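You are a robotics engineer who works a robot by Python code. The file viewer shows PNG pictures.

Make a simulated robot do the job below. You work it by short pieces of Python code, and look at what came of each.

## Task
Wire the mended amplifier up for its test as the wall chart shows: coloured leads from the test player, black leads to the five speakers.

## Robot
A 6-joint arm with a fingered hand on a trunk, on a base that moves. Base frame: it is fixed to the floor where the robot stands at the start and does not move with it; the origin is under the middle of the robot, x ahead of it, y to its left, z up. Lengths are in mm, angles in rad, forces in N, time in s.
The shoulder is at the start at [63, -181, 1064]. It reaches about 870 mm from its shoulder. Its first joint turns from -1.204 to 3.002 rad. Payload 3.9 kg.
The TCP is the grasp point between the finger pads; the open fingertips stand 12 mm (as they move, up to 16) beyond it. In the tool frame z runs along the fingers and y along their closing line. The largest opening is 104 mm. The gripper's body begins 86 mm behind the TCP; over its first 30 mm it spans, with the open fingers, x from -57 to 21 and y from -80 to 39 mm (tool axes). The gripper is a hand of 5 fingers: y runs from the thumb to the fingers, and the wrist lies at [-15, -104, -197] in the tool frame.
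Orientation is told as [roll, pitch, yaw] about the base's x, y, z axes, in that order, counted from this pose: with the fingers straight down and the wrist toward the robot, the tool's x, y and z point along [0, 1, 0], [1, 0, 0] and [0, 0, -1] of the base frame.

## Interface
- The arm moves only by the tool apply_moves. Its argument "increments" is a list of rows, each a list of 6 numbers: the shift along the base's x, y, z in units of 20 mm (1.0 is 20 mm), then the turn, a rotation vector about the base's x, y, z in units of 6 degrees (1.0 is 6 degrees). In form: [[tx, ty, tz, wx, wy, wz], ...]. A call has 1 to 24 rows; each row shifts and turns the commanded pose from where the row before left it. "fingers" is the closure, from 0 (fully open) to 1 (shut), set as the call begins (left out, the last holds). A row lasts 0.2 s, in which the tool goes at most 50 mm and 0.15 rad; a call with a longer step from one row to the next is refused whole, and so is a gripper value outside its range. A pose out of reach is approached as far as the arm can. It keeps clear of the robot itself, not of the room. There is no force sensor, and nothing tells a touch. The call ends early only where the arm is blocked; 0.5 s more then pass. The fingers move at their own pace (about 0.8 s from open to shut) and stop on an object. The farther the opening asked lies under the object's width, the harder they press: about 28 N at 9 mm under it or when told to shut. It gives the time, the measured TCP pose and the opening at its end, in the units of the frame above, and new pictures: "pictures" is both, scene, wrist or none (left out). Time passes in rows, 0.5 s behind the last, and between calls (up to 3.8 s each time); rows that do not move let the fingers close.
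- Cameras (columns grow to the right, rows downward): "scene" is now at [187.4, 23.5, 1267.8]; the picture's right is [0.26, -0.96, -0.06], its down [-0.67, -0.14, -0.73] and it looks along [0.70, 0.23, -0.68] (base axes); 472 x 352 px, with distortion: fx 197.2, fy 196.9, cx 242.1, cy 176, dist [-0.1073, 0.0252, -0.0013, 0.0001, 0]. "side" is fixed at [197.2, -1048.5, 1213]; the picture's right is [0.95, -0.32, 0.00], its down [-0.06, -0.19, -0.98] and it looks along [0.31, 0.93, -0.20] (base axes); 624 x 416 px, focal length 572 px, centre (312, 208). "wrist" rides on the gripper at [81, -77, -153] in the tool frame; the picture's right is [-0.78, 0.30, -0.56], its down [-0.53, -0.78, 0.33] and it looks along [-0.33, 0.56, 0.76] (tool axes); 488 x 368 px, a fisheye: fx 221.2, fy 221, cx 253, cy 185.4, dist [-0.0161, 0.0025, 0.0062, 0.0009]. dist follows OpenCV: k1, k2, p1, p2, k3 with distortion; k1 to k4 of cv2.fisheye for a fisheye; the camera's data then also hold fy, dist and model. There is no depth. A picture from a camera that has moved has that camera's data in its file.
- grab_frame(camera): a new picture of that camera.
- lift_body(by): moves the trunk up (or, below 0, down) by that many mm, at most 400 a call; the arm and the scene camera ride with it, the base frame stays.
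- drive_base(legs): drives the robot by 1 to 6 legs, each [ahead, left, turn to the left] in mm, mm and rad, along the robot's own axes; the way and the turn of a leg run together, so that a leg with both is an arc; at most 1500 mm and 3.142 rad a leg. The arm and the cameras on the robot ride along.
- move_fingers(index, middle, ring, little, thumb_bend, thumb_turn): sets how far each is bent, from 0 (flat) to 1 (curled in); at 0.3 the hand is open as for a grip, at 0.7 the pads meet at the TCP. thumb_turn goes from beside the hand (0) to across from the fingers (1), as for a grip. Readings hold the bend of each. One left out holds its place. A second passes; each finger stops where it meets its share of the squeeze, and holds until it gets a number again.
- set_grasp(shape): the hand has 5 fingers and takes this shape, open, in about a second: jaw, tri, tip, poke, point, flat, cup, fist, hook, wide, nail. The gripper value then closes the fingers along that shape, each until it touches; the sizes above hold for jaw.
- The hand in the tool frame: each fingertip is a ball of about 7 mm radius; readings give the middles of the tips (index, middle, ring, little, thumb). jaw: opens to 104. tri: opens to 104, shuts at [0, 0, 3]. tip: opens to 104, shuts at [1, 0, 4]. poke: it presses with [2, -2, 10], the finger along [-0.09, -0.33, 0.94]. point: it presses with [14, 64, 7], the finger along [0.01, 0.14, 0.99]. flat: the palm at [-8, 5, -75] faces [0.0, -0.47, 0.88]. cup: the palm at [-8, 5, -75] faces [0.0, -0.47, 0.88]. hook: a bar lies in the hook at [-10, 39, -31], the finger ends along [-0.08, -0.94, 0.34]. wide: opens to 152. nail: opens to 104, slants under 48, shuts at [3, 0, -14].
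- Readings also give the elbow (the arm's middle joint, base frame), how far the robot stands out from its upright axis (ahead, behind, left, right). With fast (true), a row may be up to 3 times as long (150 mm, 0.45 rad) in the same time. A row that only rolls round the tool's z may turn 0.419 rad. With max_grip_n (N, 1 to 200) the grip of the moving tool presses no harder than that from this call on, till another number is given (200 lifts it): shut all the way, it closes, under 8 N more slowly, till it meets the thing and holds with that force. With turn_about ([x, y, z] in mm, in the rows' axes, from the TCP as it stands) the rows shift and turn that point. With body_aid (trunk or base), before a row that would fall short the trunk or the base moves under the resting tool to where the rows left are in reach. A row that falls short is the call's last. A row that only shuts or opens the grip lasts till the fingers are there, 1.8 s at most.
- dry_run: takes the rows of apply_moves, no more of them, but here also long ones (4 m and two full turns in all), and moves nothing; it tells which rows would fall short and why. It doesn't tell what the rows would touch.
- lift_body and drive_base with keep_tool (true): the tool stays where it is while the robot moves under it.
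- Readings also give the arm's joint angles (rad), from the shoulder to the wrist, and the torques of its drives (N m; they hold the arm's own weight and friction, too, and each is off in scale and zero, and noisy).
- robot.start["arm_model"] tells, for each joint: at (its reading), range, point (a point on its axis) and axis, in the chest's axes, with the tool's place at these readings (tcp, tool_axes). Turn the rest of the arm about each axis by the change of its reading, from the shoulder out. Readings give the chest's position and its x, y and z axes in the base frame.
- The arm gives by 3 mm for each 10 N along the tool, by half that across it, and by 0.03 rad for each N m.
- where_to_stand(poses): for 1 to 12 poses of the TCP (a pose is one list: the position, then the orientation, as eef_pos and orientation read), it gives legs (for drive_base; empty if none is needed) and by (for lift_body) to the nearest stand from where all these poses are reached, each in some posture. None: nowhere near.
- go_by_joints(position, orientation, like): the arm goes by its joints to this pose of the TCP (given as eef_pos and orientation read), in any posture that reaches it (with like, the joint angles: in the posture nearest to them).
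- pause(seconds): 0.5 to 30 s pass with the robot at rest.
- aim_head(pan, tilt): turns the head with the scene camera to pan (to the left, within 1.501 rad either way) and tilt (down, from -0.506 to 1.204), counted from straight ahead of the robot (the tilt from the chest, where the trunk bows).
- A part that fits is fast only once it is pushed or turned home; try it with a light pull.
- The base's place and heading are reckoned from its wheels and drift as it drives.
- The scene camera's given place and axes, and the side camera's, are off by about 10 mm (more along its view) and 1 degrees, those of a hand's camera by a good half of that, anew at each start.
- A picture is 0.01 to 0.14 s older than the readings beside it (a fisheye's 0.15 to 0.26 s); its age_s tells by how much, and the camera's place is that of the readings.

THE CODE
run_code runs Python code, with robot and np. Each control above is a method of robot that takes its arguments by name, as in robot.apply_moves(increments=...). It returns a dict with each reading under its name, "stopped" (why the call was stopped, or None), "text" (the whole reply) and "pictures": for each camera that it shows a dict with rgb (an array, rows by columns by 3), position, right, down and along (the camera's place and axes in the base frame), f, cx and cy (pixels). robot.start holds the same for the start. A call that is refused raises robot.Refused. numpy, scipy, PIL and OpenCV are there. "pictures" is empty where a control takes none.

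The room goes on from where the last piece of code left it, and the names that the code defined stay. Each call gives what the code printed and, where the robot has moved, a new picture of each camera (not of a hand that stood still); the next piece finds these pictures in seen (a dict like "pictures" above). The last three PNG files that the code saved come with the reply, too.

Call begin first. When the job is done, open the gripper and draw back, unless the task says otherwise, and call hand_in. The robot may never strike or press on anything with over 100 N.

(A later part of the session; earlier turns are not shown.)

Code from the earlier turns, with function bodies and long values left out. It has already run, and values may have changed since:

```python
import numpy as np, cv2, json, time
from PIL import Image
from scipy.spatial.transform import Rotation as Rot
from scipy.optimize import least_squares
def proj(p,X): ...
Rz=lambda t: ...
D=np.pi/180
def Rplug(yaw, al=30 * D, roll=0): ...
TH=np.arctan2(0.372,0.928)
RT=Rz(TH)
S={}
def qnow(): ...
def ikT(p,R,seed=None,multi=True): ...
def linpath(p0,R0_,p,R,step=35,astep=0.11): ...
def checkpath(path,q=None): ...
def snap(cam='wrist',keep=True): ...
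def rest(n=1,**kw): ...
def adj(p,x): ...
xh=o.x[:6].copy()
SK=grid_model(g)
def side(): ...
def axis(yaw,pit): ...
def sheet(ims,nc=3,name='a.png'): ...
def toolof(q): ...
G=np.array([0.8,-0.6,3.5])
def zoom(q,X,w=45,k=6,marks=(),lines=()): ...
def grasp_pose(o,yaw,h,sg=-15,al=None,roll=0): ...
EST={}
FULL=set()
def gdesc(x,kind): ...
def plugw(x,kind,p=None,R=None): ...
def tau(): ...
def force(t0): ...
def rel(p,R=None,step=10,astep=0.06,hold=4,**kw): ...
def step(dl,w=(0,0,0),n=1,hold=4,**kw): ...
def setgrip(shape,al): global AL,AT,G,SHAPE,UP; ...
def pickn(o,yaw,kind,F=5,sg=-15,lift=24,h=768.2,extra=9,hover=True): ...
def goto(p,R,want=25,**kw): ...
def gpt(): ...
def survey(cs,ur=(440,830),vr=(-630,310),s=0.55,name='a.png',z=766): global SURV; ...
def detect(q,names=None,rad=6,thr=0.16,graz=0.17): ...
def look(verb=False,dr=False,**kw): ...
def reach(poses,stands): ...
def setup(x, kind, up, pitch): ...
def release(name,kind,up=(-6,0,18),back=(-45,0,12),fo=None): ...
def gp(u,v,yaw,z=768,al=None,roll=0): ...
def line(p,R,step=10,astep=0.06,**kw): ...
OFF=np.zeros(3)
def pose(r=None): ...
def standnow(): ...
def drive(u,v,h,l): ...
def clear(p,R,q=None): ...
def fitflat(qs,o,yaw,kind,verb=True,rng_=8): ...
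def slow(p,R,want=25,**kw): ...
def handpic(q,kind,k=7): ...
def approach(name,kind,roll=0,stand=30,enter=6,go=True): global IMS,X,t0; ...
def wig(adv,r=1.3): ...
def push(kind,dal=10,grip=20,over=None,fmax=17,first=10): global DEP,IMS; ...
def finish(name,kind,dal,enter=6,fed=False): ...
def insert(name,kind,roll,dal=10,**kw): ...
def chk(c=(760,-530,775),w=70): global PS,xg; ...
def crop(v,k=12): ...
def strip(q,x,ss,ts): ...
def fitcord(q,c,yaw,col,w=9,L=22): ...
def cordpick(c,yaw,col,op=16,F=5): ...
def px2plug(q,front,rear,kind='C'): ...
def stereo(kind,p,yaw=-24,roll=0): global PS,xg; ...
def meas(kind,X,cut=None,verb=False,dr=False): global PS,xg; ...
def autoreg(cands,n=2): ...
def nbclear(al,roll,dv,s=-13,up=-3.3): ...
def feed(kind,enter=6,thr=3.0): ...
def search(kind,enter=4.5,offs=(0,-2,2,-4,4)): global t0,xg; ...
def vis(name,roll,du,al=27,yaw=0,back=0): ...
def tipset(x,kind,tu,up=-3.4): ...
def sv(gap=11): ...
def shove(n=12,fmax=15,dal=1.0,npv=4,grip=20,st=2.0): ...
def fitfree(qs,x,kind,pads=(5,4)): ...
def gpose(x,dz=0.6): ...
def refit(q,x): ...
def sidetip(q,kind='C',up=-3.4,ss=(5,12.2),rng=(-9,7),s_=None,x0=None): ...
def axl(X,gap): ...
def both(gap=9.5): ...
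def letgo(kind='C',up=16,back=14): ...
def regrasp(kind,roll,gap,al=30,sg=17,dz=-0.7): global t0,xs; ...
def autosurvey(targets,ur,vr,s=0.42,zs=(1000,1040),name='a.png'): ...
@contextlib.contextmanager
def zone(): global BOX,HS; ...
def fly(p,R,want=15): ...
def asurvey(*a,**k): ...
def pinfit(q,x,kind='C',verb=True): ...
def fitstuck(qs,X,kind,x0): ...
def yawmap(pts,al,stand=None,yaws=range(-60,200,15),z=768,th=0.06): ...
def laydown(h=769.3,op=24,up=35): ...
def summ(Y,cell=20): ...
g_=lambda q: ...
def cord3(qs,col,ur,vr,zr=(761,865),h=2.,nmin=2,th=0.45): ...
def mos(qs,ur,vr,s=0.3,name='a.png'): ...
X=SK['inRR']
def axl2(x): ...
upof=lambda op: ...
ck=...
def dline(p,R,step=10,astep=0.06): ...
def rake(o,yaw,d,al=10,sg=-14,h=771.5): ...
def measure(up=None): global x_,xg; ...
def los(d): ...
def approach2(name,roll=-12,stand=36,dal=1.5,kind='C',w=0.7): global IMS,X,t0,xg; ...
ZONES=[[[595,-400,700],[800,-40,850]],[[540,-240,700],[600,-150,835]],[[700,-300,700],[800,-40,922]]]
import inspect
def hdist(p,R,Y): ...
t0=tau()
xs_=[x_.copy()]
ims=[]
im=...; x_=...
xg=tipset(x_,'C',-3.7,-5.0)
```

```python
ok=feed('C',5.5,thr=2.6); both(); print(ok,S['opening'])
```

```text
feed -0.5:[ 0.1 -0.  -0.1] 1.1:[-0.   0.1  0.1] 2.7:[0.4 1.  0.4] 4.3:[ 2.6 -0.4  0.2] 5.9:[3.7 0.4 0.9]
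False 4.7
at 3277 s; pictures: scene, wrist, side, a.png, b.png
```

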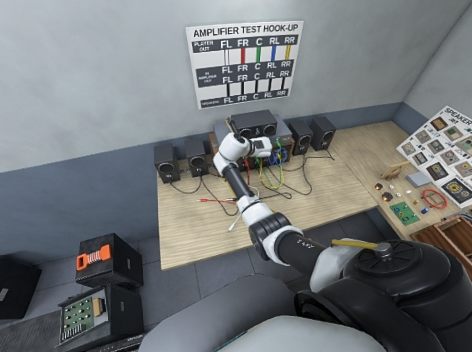

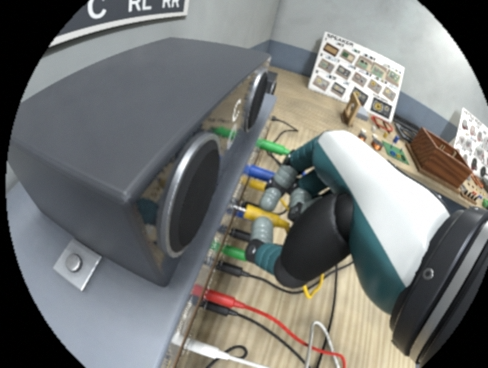

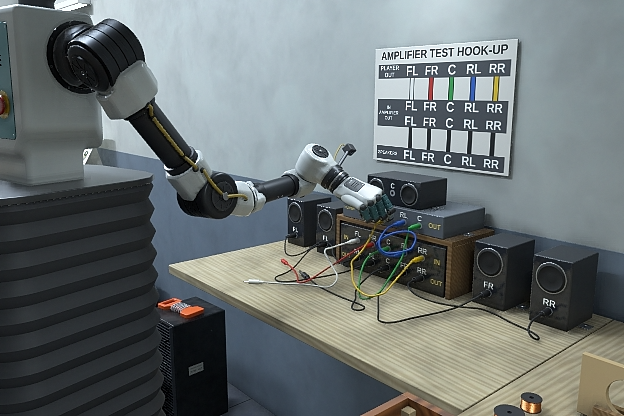

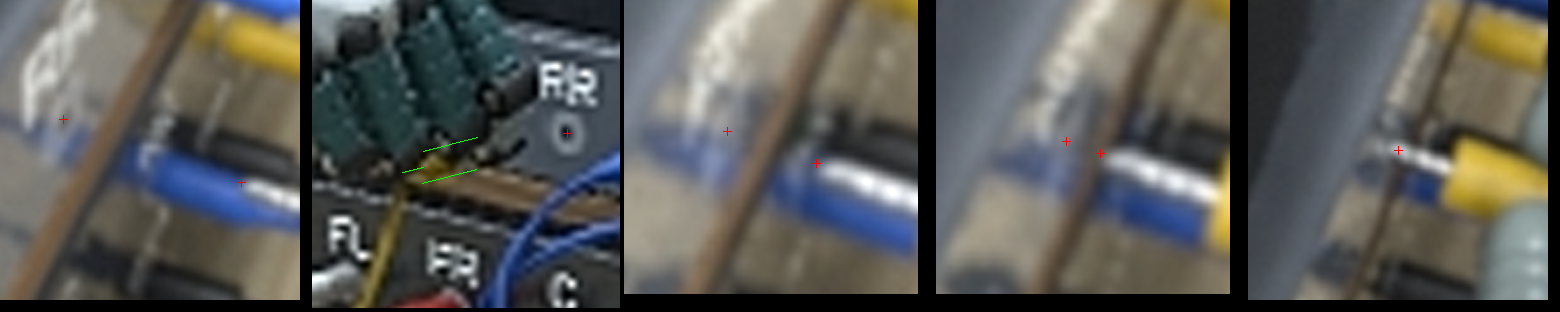

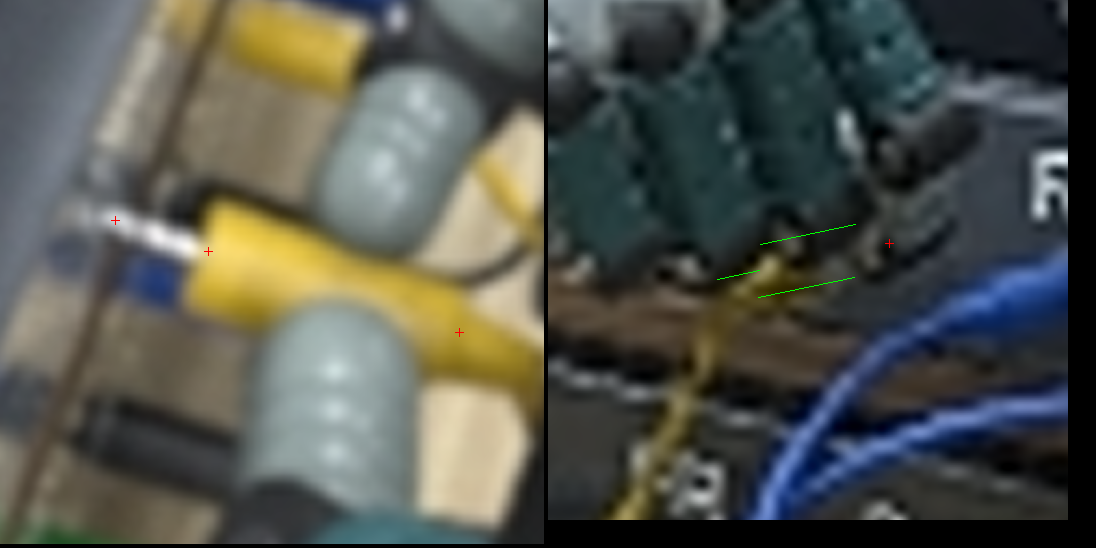

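```python
q=look(dr=True); x1=pinfit(q,xg)
sheet([zoom(q,X-[3,0,0],16,20),handpic(q,'C',8)],2,'b.png'); print(force(t0).round(1))
```

```text
pin s=-15.8 y=-0.8 up=-5.0 yaw=-0.0 pitch=2.5 tip [29.7 -0.8 -3.7] body off -0.01 w 9.7
[3.7 0.4 0.9]
at 3277 s; pictures: b.png
```

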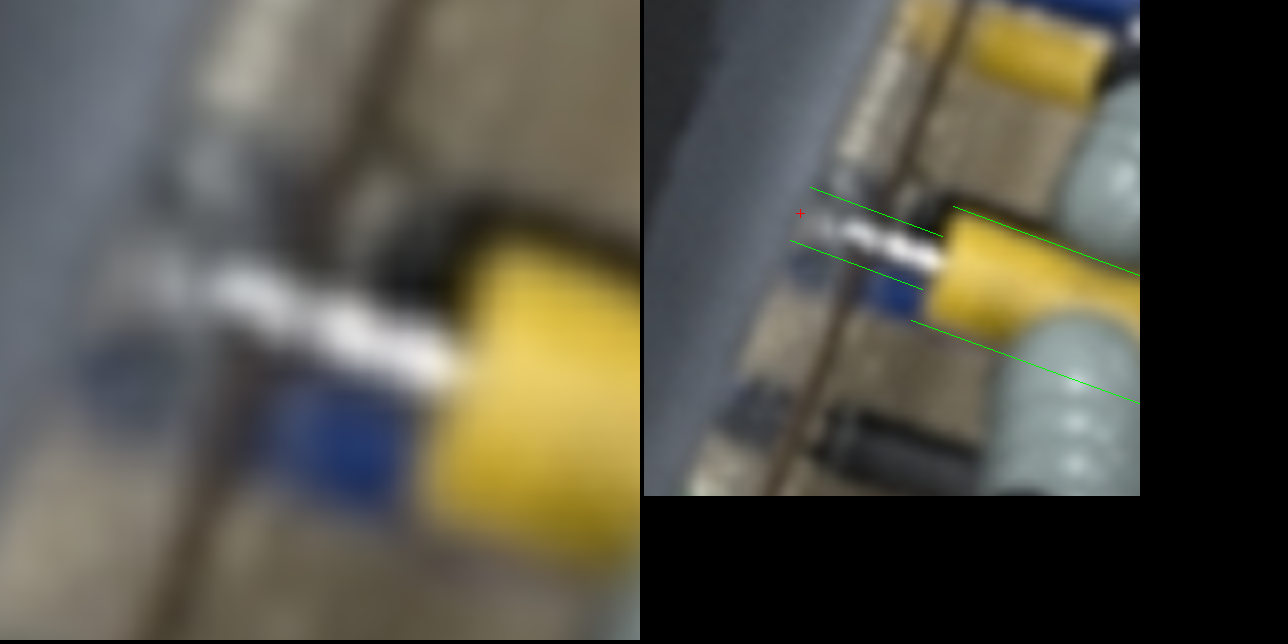

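```python
letgo(); ok=regrasp('C',-12,9.4); print(ok)
```

```text
gap 9.7 yaw 0.4 pitch 1.4 [-0.02  0.32] 2.074519960711311
gap 8.9 yaw 6.4 pitch 8.9 [-0.11  0.07] 2.1639303778651895
check 1
False
at 3285 s; pictures: scene, wrist, side, a.png
```

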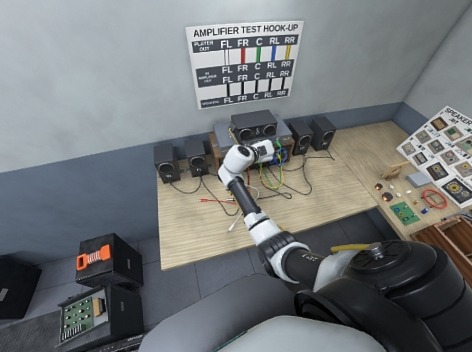

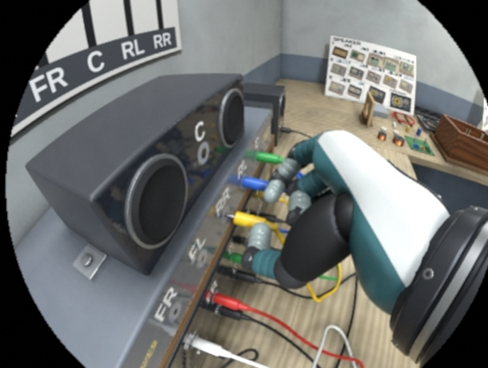

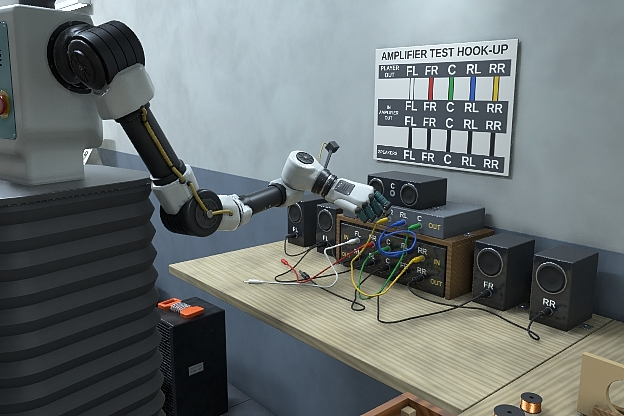

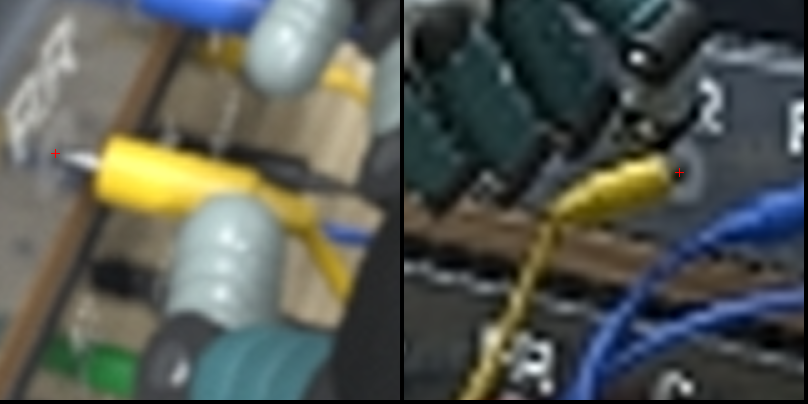

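```python
def regrasp2(xs,kind='C',roll=-12,al=30,sg=17,dz=-0.7):
    global t0
    R=Rplug(0,(al+10)*D,roll*D); n=R@np.array([np.sin((al+10)*D),0,-np.cos((al+10)*D)]); ims=[]
    a_=axis(xs[1],xs[2]); c=X+[0,xs[3],xs[4]]-a_*(xs[0]+sg); R=Rplug(xs[1],al*D+xs[2],roll*D); p=c+n*dz-R@G
    if ikT(p,R) is None: print('no ik'); return False
    rel(p+n*10+[-2,0,0],R); q=look(); rel(p,R,step=4); q=look(); print(len(q['det']),gpt()-c); ims.append(zoom(q,c,40,5,[c,gpt()]))
    if np.abs(gpt()-c-n*dz).max()>1.0: rel(p,R); q=look(); print(gpt()-c)
    t0=tau(); rest(6,fingers=1.0,max_grip_n=4); rest(3,fingers=1.0,max_grip_n=12); print('held',S['opening'],force(t0).round(1))
    tip=X+[1.5,0,0]; p0,R0_=EST['p'].copy(),EST['R'].copy(); w=np.cross(a_,[1,0,0]); w*=np.arcsin(np.linalg.norm(w))/np.linalg.norm(w); M=Rot.from_rotvec(w).as_matrix()
    rel(tip+[0.8,0,0]+M@(p0-tip),M@R0_,step=2,astep=0.035); q=look(dr=True); print(force(t0).round(1),S['opening'],gpt()-X); ims.append(zoom(q,gpt(),40,5,[X])); sheet(ims,4); return S['opening']>4
regrasp2([9.1,4.5*D,6.5*D,-0.1,0.1])
```

```text
1 [-0.27  0.27 -0.69]
held 4.3 [1.  2.6 1.3]
[1.1 3.2 2.3] 4.4 [-25.61   0.31  -0.39]
at 3293 s; pictures: scene, wrist, side, a.png
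```

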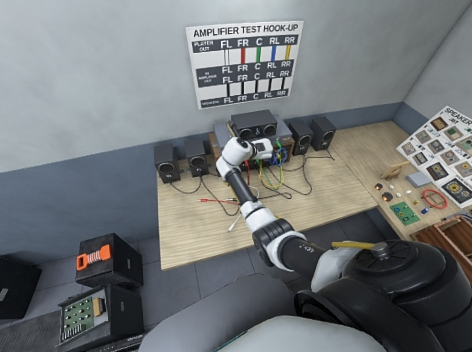

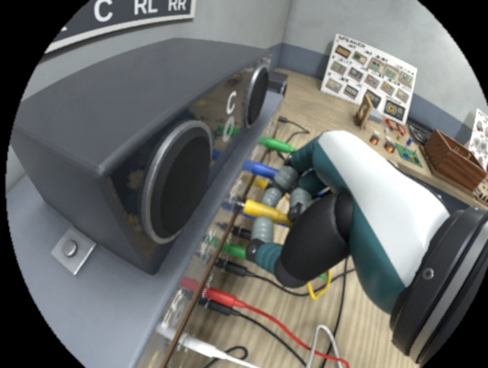

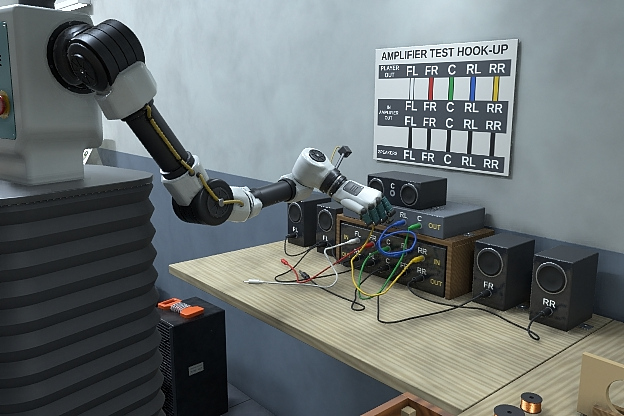

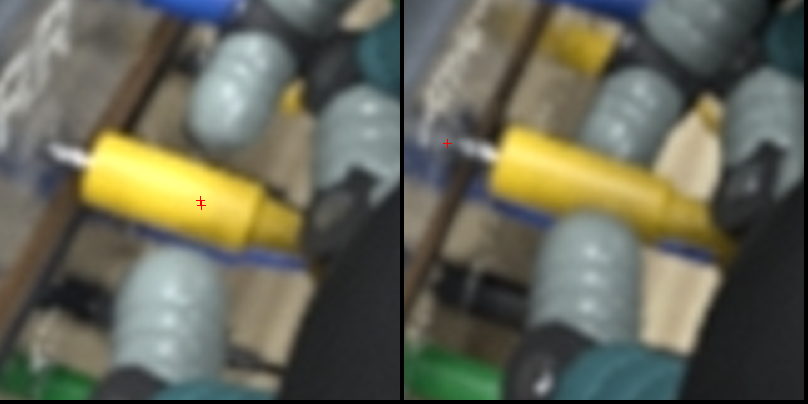

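```python
shove(n=10,fmax=13.5,dal=1.0,grip=17)
```

```text
-24:2.5 -22:4.2 -20:4.5 -18:6.3 -16:8.3 -14:6.9 -12:8.2 -10:10.0 -8:13.3 -6:14.3 [14.3  3.1  4.6] 5.2 [41. 13.  6.]
at 3303 s; pictures: scene, wrist, side, c.png
```

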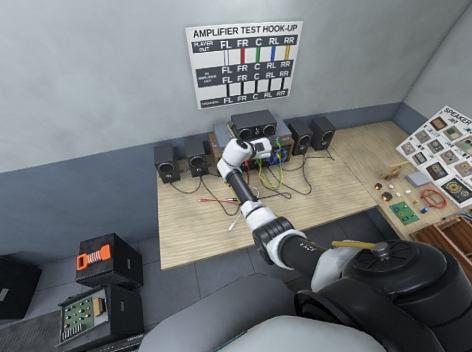

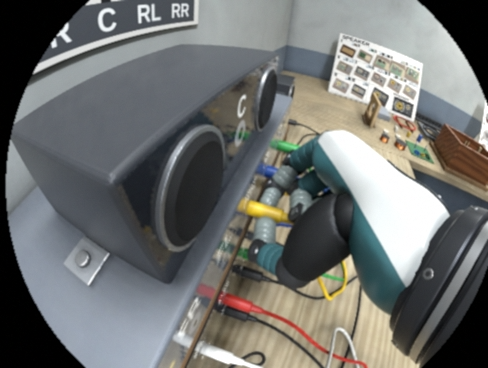

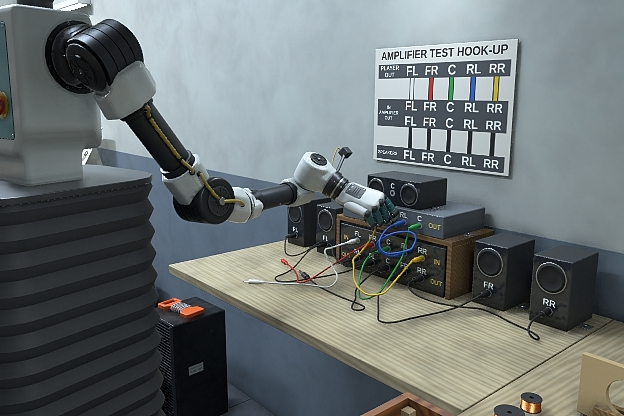

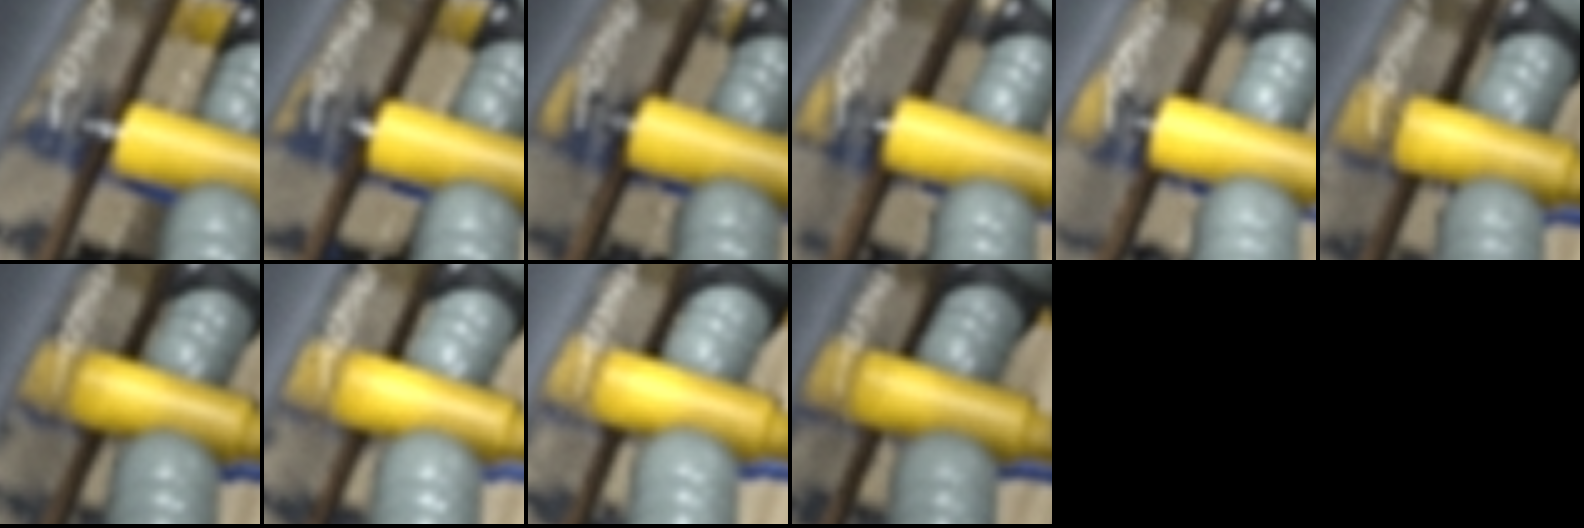

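```python
release('plRR','C'); step([-50,0,8],n=3); q=look(); s_=side()
sheet([zoom(s_,np.array([740,-180,870]),70,6),zoom(q,np.array([770,-190,890]),110,4)],2,'a.png')
```

```text
pull [-3.5  3.5  3.3]
plRR gap by rear edge 0.25 rings 3
at 3313 s; pictures: scene, wrist, side, b.png, a.png
```

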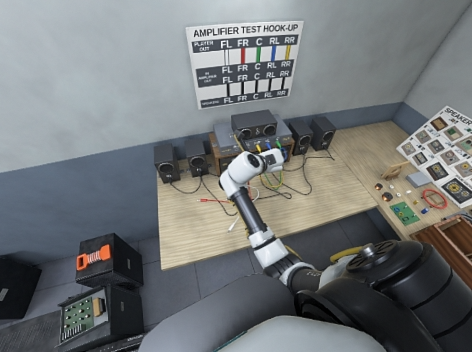

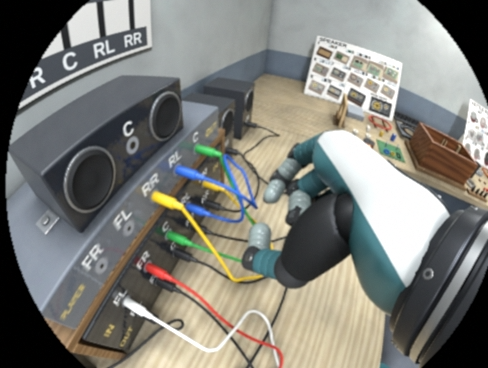

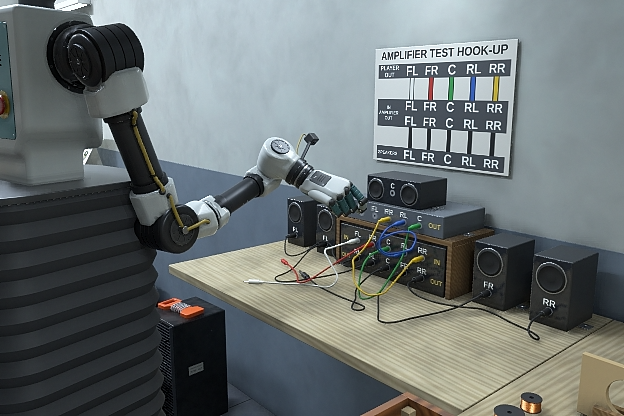

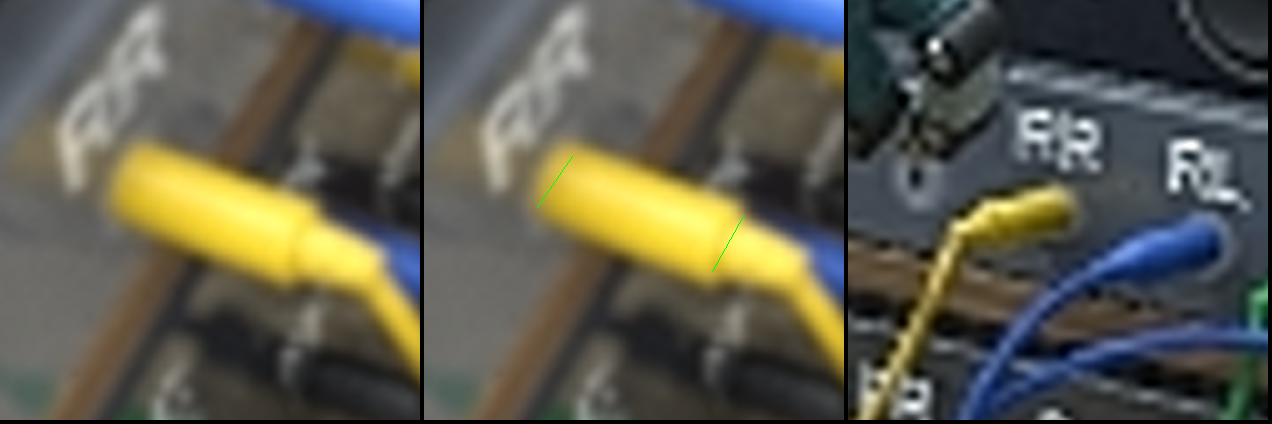

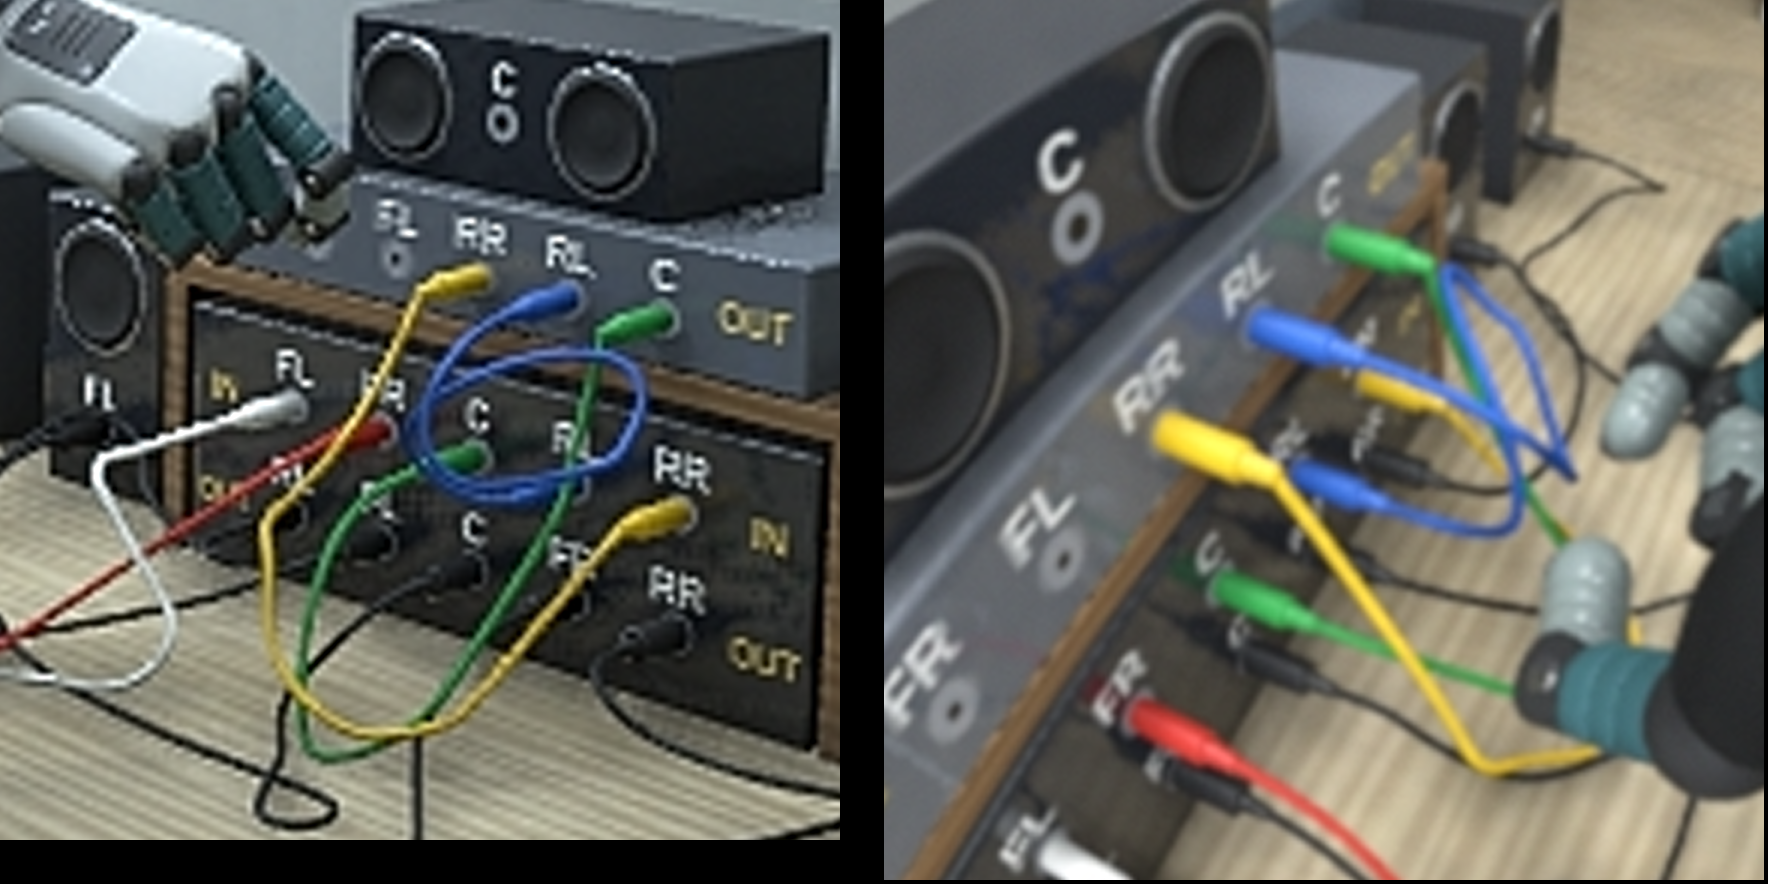

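```python
ZONES[:]=[[[600,-380,700],[800,-40,850]],[[640,-270,700],[800,-110,880]],[[680,-300,700],[800,-120,915]],[[740,-270,700],[800,-140,922]]]
step([-40,0,10],n=3)
with zone():
    print(clear(*pose()))
    survey([([600,-170,1060],50,-5,10),([570,-20,1020],70,-5,10)],(440,830),(-330,310),0.5)
print(len(SURV))
```

```text
(47.3, 18)
skip [570, -20, 1020] [ 588.03 -121.71  871.07] [ 0.1   0.22  1.97 -0.1  -1.69  0.52]
1
at 3319 s; pictures: scene, wrist, side, a.png
```

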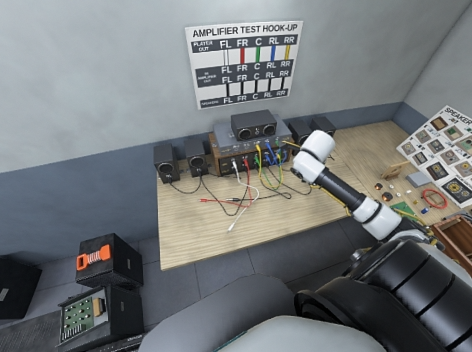

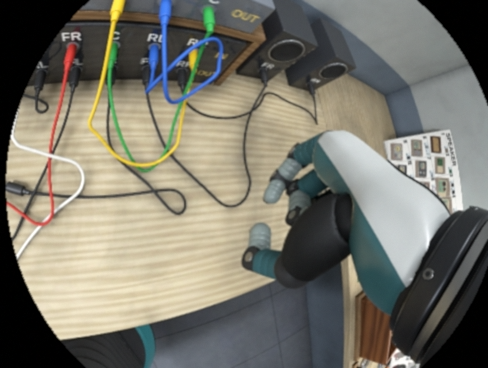

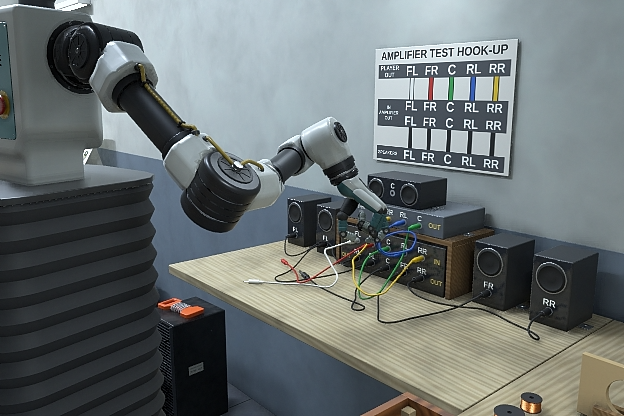

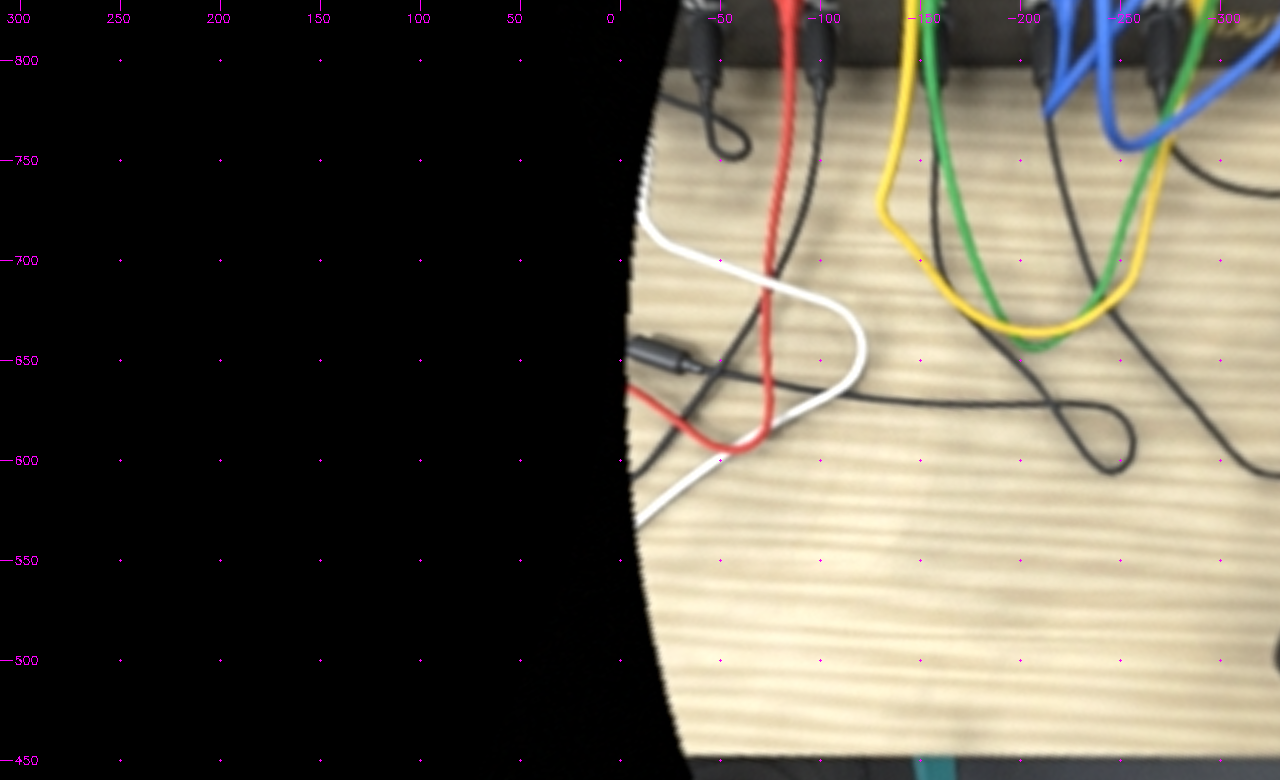

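```python
setgrip('nail',27)
fly(*gp(510,-230,10,950,27,-10))
drive(110,182,30,225); EST['p'],EST['R']=pose(); print(gpt())
with zone(): autoreg([(640,-60,20,935,30),(630,-140,35,935,25),(620,0,20,920,30),(620,-100,0,940,30)])
```

```text
(107.5, 178.1, 0.5274289257760694, 224.0) [584.07 -34.1  960.2 ]
[578.88 -33.49 973.96]
at (640, -60, 20, 935, 30)
at (620, 0, 20, 920, 30)
reg 3 [ 1.54 -1.38 -0.83 -2.42  2.5  -2.27] 0.03
reg 3 [ 2.87 -0.37 -1.34  1.74 -1.01  0.28] 0.02
no registration
at 3329 s; pictures: scene, wrist, side
```

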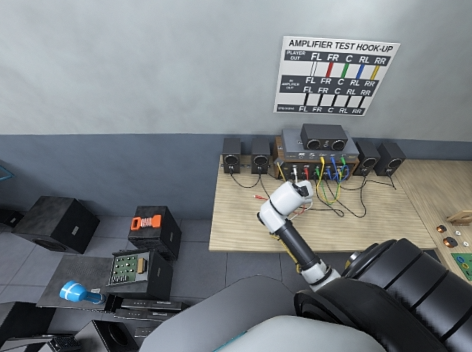

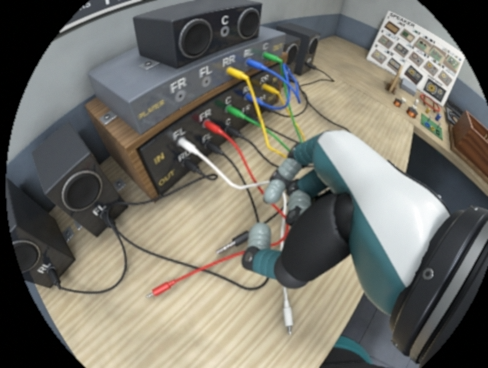

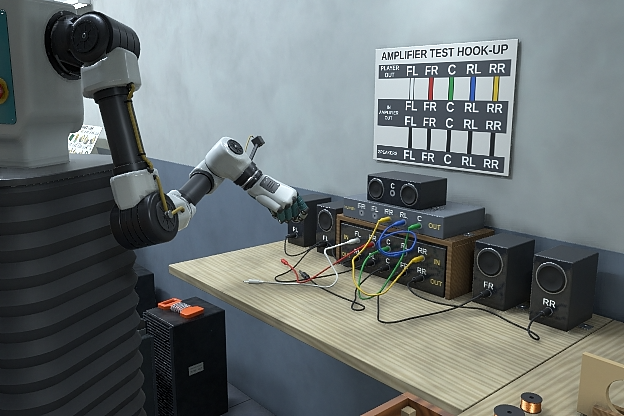

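```python
def register2(vs,rad=12):
    global OFF,RT,TH
    names=[k for k in SK if k not in FULL]; data=[]
    for v in vs:
        q0_=adj(v,xh); det=detect(q0_,names,rad)
        if det: data.append((q0_,np.array([SK[d[0]] for d in det]),np.array([d[1] for d in det])))
    print('dets',[len(d[1]) for d in data])
    if sum(len(d[1]) for d in data)<2: print('no registration'); return
    c=np.mean([toolof(d[0])[0] for d in data],0)
    def mv(q,x):
        M=Rz(x[3]/1000); r=dict(q); r['position']=c+M@(q['position']-c)+x[:3]
        for k in ('right','down','along'): r[k]=M@q[k]
        return r
    def res(x):
        out=[x[:2]/10,x[2:3]/1.0,x[3:4]/12]
        for i,(q,X_,U) in enumerate(data):
            n=x[4+6*i:10+6*i]; out+=[((proj(adj(mv(q,x),n),X_)-U)/0.12).ravel(),n[:3]/0.6,n[3:]/2.0]
        return np.concatenate(out)
    o=least_squares(res,np.zeros(4+6*len(data)),loss='soft_l1',f_scale=1.5); x=o.x; sd_=np.sqrt(np.diag(np.linalg.inv(o.jac.T@o.jac)))[:4]
    w=x[3]/1000; M=Rz(w); t=c+x[:3]-M@c; t[2]=0
    TH-=w; RT=Rz(TH); OFF=OFF-RT@t; EST['p'],EST['R']=pose(); print('shift',x[:3].round(2),'turn mrad %.1f'%x[3],'sd',sd_.round(1),'rms %.2f'%o.fun.std(),standnow())
def autoreg(cands,n=3):
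    mg=reach([gp(*a) for a in cands],[standnow()])[0][0]; vs=[]
    for a,m in zip(cands,mg):
        if m>0.12 and len(vs)<n and goto(*gp(*a)) is not None: rest(4); vs.append(snap()); print('at',a)
    register2(vs)
with zone():
    autoreg([(650,10,10,925,30),(660,-60,20,940,30),(630,-140,45,945,25),(620,-100,0,940,30)])
    survey([([600,-20,1050],70,-5,10),([610,100,1020],70,-5,10)],(440,830),(-280,310),0.47)
print(len(SURV))
```

```text
at (650, 10, 10, 925, 30)
at (660, -60, 20, 940, 30)
at (620, -100, 0, 940, 30)
dets [3, 3, 3]
shift [-0.28 -1.86 -0.69] turn mrad 0.4 sd [0.5 0.6 0.4 2.4] rms 0.28 (107.2, 176.0, 0.5278047627521458, 224.0)
skip [600, -20, 1050] [ 618.03 -121.71  901.07] None
1
at 3339 s; pictures: scene, wrist, side, a.png
```

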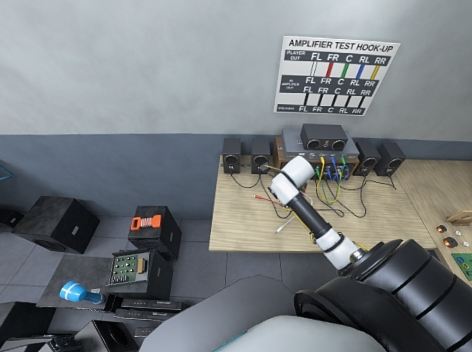

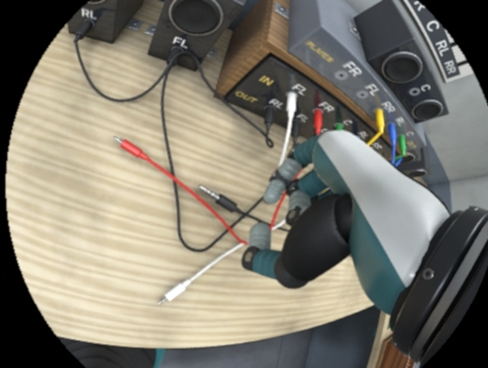

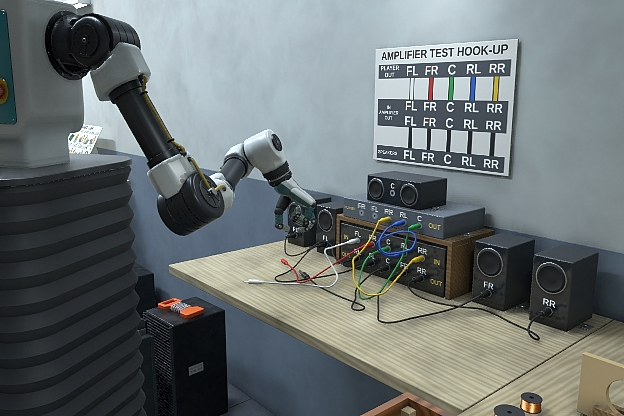

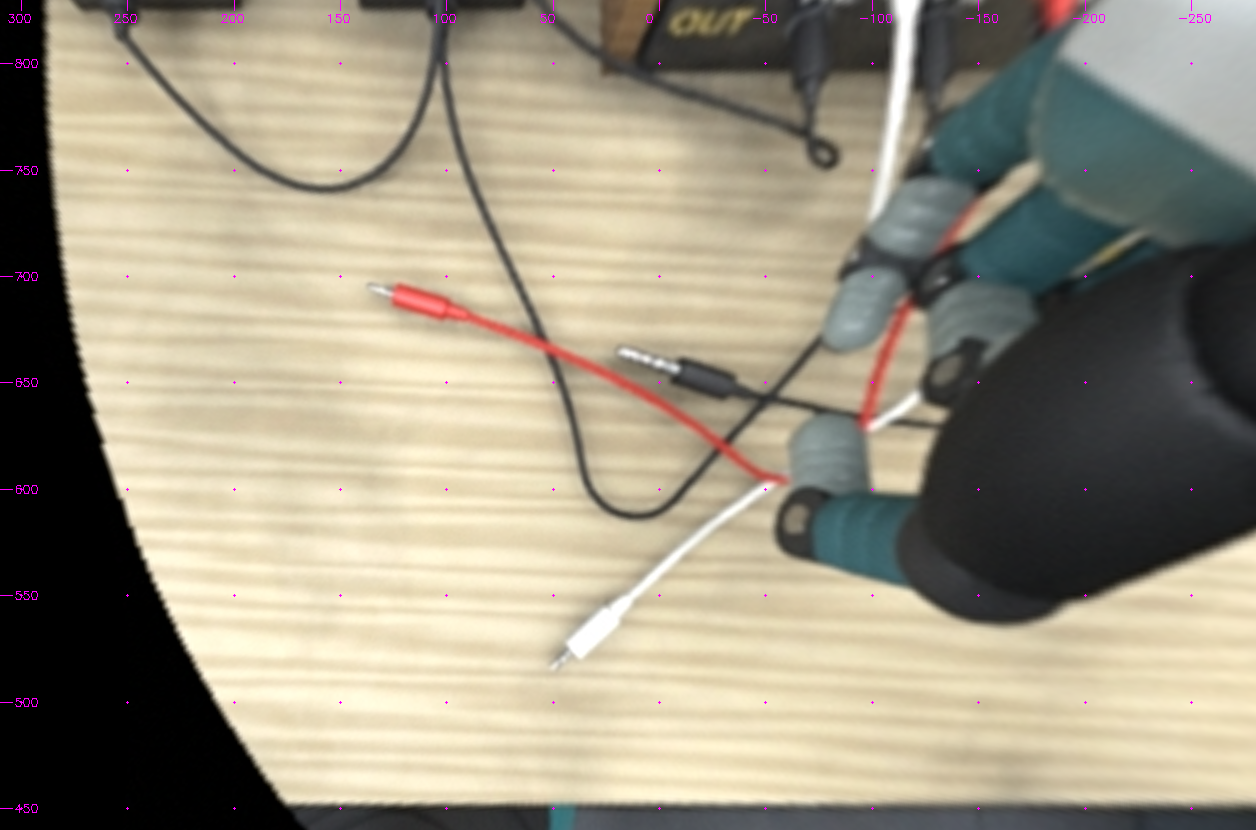

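```python
setgrip('nail',27)
def insP(name):
    X_=SK[name]
    return [gp(705,X_[1],-30,930,27,-10),gp(X_[0]-66,X_[1],0,X_[2]+4,27,-12),gp(X_[0]-24,X_[1],0,X_[2]+4,25,-12),gp(X_[0]-36,X_[1],0,X_[2]+15,40,-12),gp(X_[0]-26,X_[1],6,X_[2]-3,40,-12),gp(X_[0]-8,X_[1],0,X_[2],34,-12),gp(X_[0]-110,X_[1],0,X_[2]+35,34,-12)]
PW=[gp(536,30,133,768),gp(536,30,133,800),gp(550,0,90,830),gp(570,-40,45,880,27,-5),gp(610,-80,0,925,27,-10)]
PR=[gp(687,110,72,768),gp(687,110,72,800),gp(660,60,40,850),gp(650,0,0,920,27,-10)]
sts=[standnow(),(111,135,20*D,215),(110,160,25*D,220),(110,172,39*D,230),(120,150,25*D,200)]
for nm,P_ in (('W',PW),('plFL',insP('plFL')),('R',PR),('plFR',insP('plFR'))):
    mg=reach(P_,sts)[0]; print(nm); print(np.round(mg,2))
```

```text
W
[[ 0.52  0.45  0.18  0.41  0.2 ]
 [ 0.46  0.5   0.35  0.05  0.05]
 [ 0.6   0.67  0.4   0.27  0.21]
 [ 0.21  0.06 -1.    0.21  0.08]
 [ 0.62  0.59  0.41  0.23  0.17]]
plFL
[[ 0.03  0.4   0.47  0.56  0.56  0.6   0.33]
 [ 0.12  0.33  0.39  0.34  0.36  0.38  0.25]
 [ 0.08  0.45  0.5   0.46  0.47  0.5   0.4 ]
 [-1.    0.3   0.36  0.48  0.48  0.51  0.22]
 [ 0.01  0.38  0.43  0.45  0.45  0.48  0.35]]
R
[[ 0.27  0.29  0.2   0.2 ]
 [ 0.07  0.06 -0.07 -0.04]
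 [ 0.17  0.18  0.07  0.09]
 [ 0.35  0.39  0.33  0.13]
 [ 0.14  0.15  0.03  0.05]]
plFR
[[ 0.01  0.38  0.44  0.48  0.48  0.53  0.33]
 [ 0.1   0.24  0.31  0.25  0.27  0.31  0.15]
 [ 0.06  0.37  0.42  0.38  0.39  0.42  0.28]
 [-1.    0.26  0.33  0.44  0.56  0.47  0.19]
 [ 0.    0.35  0.4   0.36  0.37  0.4   0.26]]
at 3339 s; pictures: none, as the robot has not moved
```

```python
COL='white'
q=SURV[0]; xw,ps=fitflat([q],(524,41),133*D,'C')
Yr=cord3([q,side()],'red',(580,720),(-110,140),(761,830)); print(sorted(summ(Yr),key=lambda t:t[0][1]))
p,R=grasp_pose(xw,xw[3],767.7,-16)
for t in hdist(p,R,Yr): print(t)
p,R=grasp_pose(xw,xw[3],870,-16); fly(p,R); rest(2); q=look(); xw,ps=fitflat([q],xw[:2],xw[3],'C')
```

```text
flat [524.1  41.1 764.9] [131.2  -0. ] rms 0.88 coarse 0.65 [1.1 0.1]
[([660, -83, 796], 37), ([639, -82, 788], 55), ([611, -40, 769], 84), ([612, -32, 781], 63), ([610, -26, 795], 60), ([622, -26, 769], 72), ([622, -17, 784], 75), ([630, -16, 766], 47), ([622, -12, 794], 35), ([636, -4, 772], 101), ([633, 0, 787], 36), ([641, 10, 781], 37), ([647, 11, 766], 78), ([648, 20, 777], 58), ([655, 30, 770], 76), ([660, 40, 770], 43), ([665, 51, 768], 71), ([667, 60, 773], 28), ([672, 64, 764], 30), ([674, 75, 771], 87), ([677, 88, 776], 46), ([683, 93, 765], 57), ([682, 102, 774], 72), ([687, 107, 765], 105), ([687, 114, 773], 67), ([691, 120, 765], 73)]
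(5, -1, [608, -24, 803], [599, -13, 809], 16)
flat [525.1  41.3 764.9] [136.7  -0. ] rms 0.66 coarse 0.65 [ 0.1 -0.8]
at 3344 s; pictures: scene, wrist, side
```

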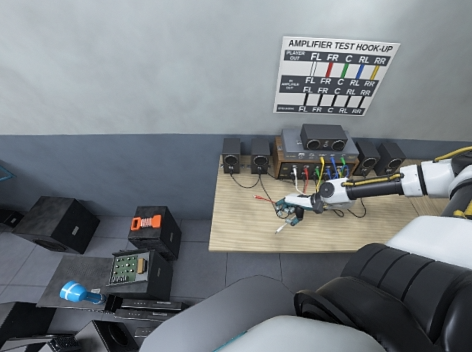

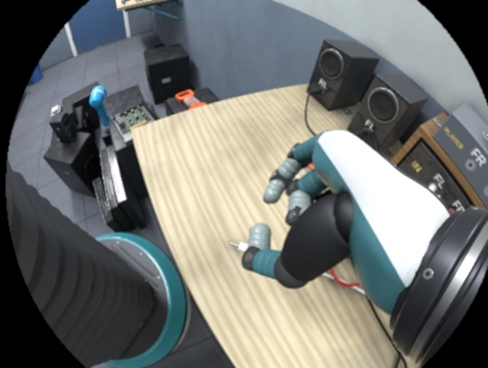

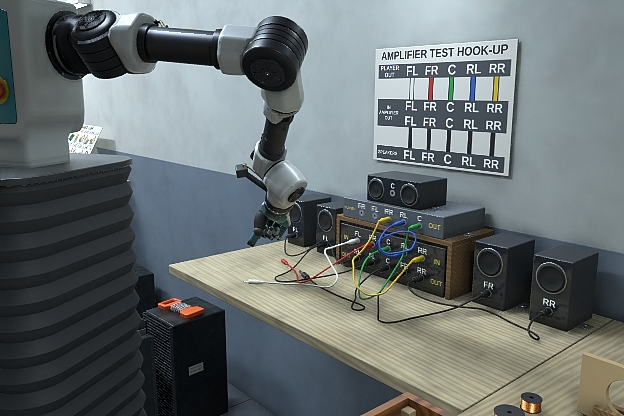

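```python
print(qnow().round(2)); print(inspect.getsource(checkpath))
def trypath(ws):
    pa=[]; a=pose()
    for w in ws:
        pa+=linpath(*a,*w,12,0.07); a=w; ck=checkpath(pa); print({k:(np.round(v,2) if k!='qs' else None) for k,v in ck.items() if k in('ok','jump','margin','clear')},np.round(ck['q'],2) if 'q' in ck else '')
        if not ck['ok']: break
    return ck
ck=trypath([gp(536,30,133,768),gp(536,30,133,795),gp(545,0,95,815),gp(550,-40,50,840,27,-5),gp(570,-70,10,885,27,-10),gp(620,-100,-15,930,27,-10),gp(705,-110,-25,930,27,-10)]+insP('plFL')[1:]); print(ck.keys())
```

```text
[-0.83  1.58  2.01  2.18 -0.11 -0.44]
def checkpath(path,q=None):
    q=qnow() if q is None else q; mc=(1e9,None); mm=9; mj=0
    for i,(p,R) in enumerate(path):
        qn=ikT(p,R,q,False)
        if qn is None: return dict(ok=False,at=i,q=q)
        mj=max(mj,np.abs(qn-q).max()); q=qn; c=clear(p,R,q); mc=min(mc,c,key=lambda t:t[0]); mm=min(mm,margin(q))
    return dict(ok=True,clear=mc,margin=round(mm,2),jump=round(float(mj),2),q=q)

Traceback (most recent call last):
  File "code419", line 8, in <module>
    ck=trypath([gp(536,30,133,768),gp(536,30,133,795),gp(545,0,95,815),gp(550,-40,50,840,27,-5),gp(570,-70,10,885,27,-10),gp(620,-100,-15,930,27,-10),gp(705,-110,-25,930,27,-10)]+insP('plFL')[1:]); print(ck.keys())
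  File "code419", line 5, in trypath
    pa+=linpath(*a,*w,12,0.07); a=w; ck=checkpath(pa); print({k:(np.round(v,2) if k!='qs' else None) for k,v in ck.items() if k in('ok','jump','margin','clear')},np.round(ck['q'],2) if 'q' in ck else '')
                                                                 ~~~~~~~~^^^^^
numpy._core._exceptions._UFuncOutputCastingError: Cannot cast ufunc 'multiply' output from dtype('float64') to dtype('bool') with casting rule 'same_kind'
at 3344 s; pictures: none, as the robot has not moved
```

```python
def trypath(ws):
    a=pose(); q_=qnow()
    for w in ws:
        ck=checkpath(linpath(*a,*w,12,0.07),q_); a=w; q_=ck['q']; print({k:v for k,v in ck.items() if k!='q'},q_.round(2))
        if not ck['ok']: break
    return ck['ok']
trypath([gp(536,30,133,768),gp(536,30,133,795),gp(545,0,95,815),gp(550,-40,50,840,27,-5),gp(570,-70,10,885,27,-10),gp(620,-100,-15,930,27,-10),gp(705,-110,-25,930,27,-10)]+insP('plFL')[1:])
```

```text
{'ok': True, 'clear': (2.8, 16), 'margin': 0.32, 'jump': 0.56} [-0.4   0.8   1.69  1.48 -0.73 -0.39]
{'ok': True, 'clear': (11.8, 16), 'margin': 0.67, 'jump': 0.03} [-0.46  0.89  1.79  1.5  -0.67 -0.3 ]
{'ok': True, 'clear': (31.8, 16), 'margin': 0.34, 'jump': 0.17} [-0.73  0.79  1.92  0.27 -0.35  1.17]
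{'ok': True, 'clear': (51.6, 16), 'margin': 0.35, 'jump': 0.16} [-0.71  0.52  1.99 -0.5  -0.88  2.06]
{'ok': True, 'clear': (74.9, 16), 'margin': 0.23, 'jump': 0.07} [-0.37  0.3   1.97 -0.66 -1.57  2.15]
{'ok': True, 'clear': (118.9, 16), 'margin': 0.02, 'jump': 0.07} [-0.03  0.4   1.78 -0.54 -1.98  2.28]
{'ok': True, 'clear': (66.7, 16), 'margin': 0.03, 'jump': 0.07} [ 0.31  0.41  1.33 -0.52 -1.93  2.34]
{'ok': True, 'clear': (57.5, 16), 'margin': 0.12, 'jump': 0.05} [ 0.14  0.47  1.46 -0.5  -1.6   2.12]
{'ok': True, 'clear': (15.3, 16), 'margin': 0.42, 'jump': 0.06} [ 0.31  0.46  1.24 -0.51 -1.53  2.07]
{'ok': True, 'clear': (18.6, 16), 'margin': 0.5, 'jump': 0.06} [ 0.12  0.48  1.41 -0.6  -1.41  2.31]
{'ok': True, 'clear': (22.5, 16), 'margin': 0.56, 'jump': 0.07} [ 0.09  0.49  1.37 -0.59 -1.27  2.3 ]
{'ok': True, 'clear': (-0.1, 16), 'margin': 0.57, 'jump': 0.06} [ 0.28  0.45  1.21 -0.59 -1.38  2.22]
{'ok': True, 'clear': (11.2, 16), 'margin': 0.34, 'jump': 0.07} [-0.06  0.52  1.75 -0.5  -1.67  2.23]
at 3344 s; pictures: none, as the robot has not moved
```

```python
line(*grasp_pose(xw,132*D,800,-16),step=6)
xg=pickn(xw[:2],132*D,'C',sg=-16,lift=20,h=767.6)
if xg is not None:
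    rest(4,fingers=1.0,max_grip_n=8); q=look(); xg=pinfit(q,setup(xg,'C',-4,0)); print(S['opening'])
```

```text
flat [527.3  41.2 764.9] [130.8  -0. ] rms 1.17 coarse 0.80 [ 0.1 -0.1]
flat [526.6  42.5 764.9] [130.8  -0.1] rms 1.42 coarse 0.88 [-0.7  0.3]
at [ 1.46 -0.86 -0.38  0.03 -0.36 -0.29] 767.2 -4.2
shut 6.4 [4.3, 8.7, -14.0] [2.3, -12.1, -16.3] 767.0 [ 0.58  0.97 -3.98]
hand s=-16.1 y=-0.2 up=-2.1 yaw=-5.3 pitch=0.0 tip [29.6 -2.9 -2.1] rms 1.11
lifted 5.4 [3.0, 9.5, -13.2] [2.6, -12.4, -14.6]
hand s=-16.1 y=-1.1 up=-2.1 yaw=-4.3 pitch=0.0 tip [29.7 -3.3 -2.1] rms 0.9
pin s=-15.8 y=-1.1 up=-4.0 yaw=-1.0 pitch=0.0 tip [29.5 -1.6 -4. ] body off 0.21 w 10.6
4.8
at 3356 s; pictures: scene, wrist, side, a.png
```

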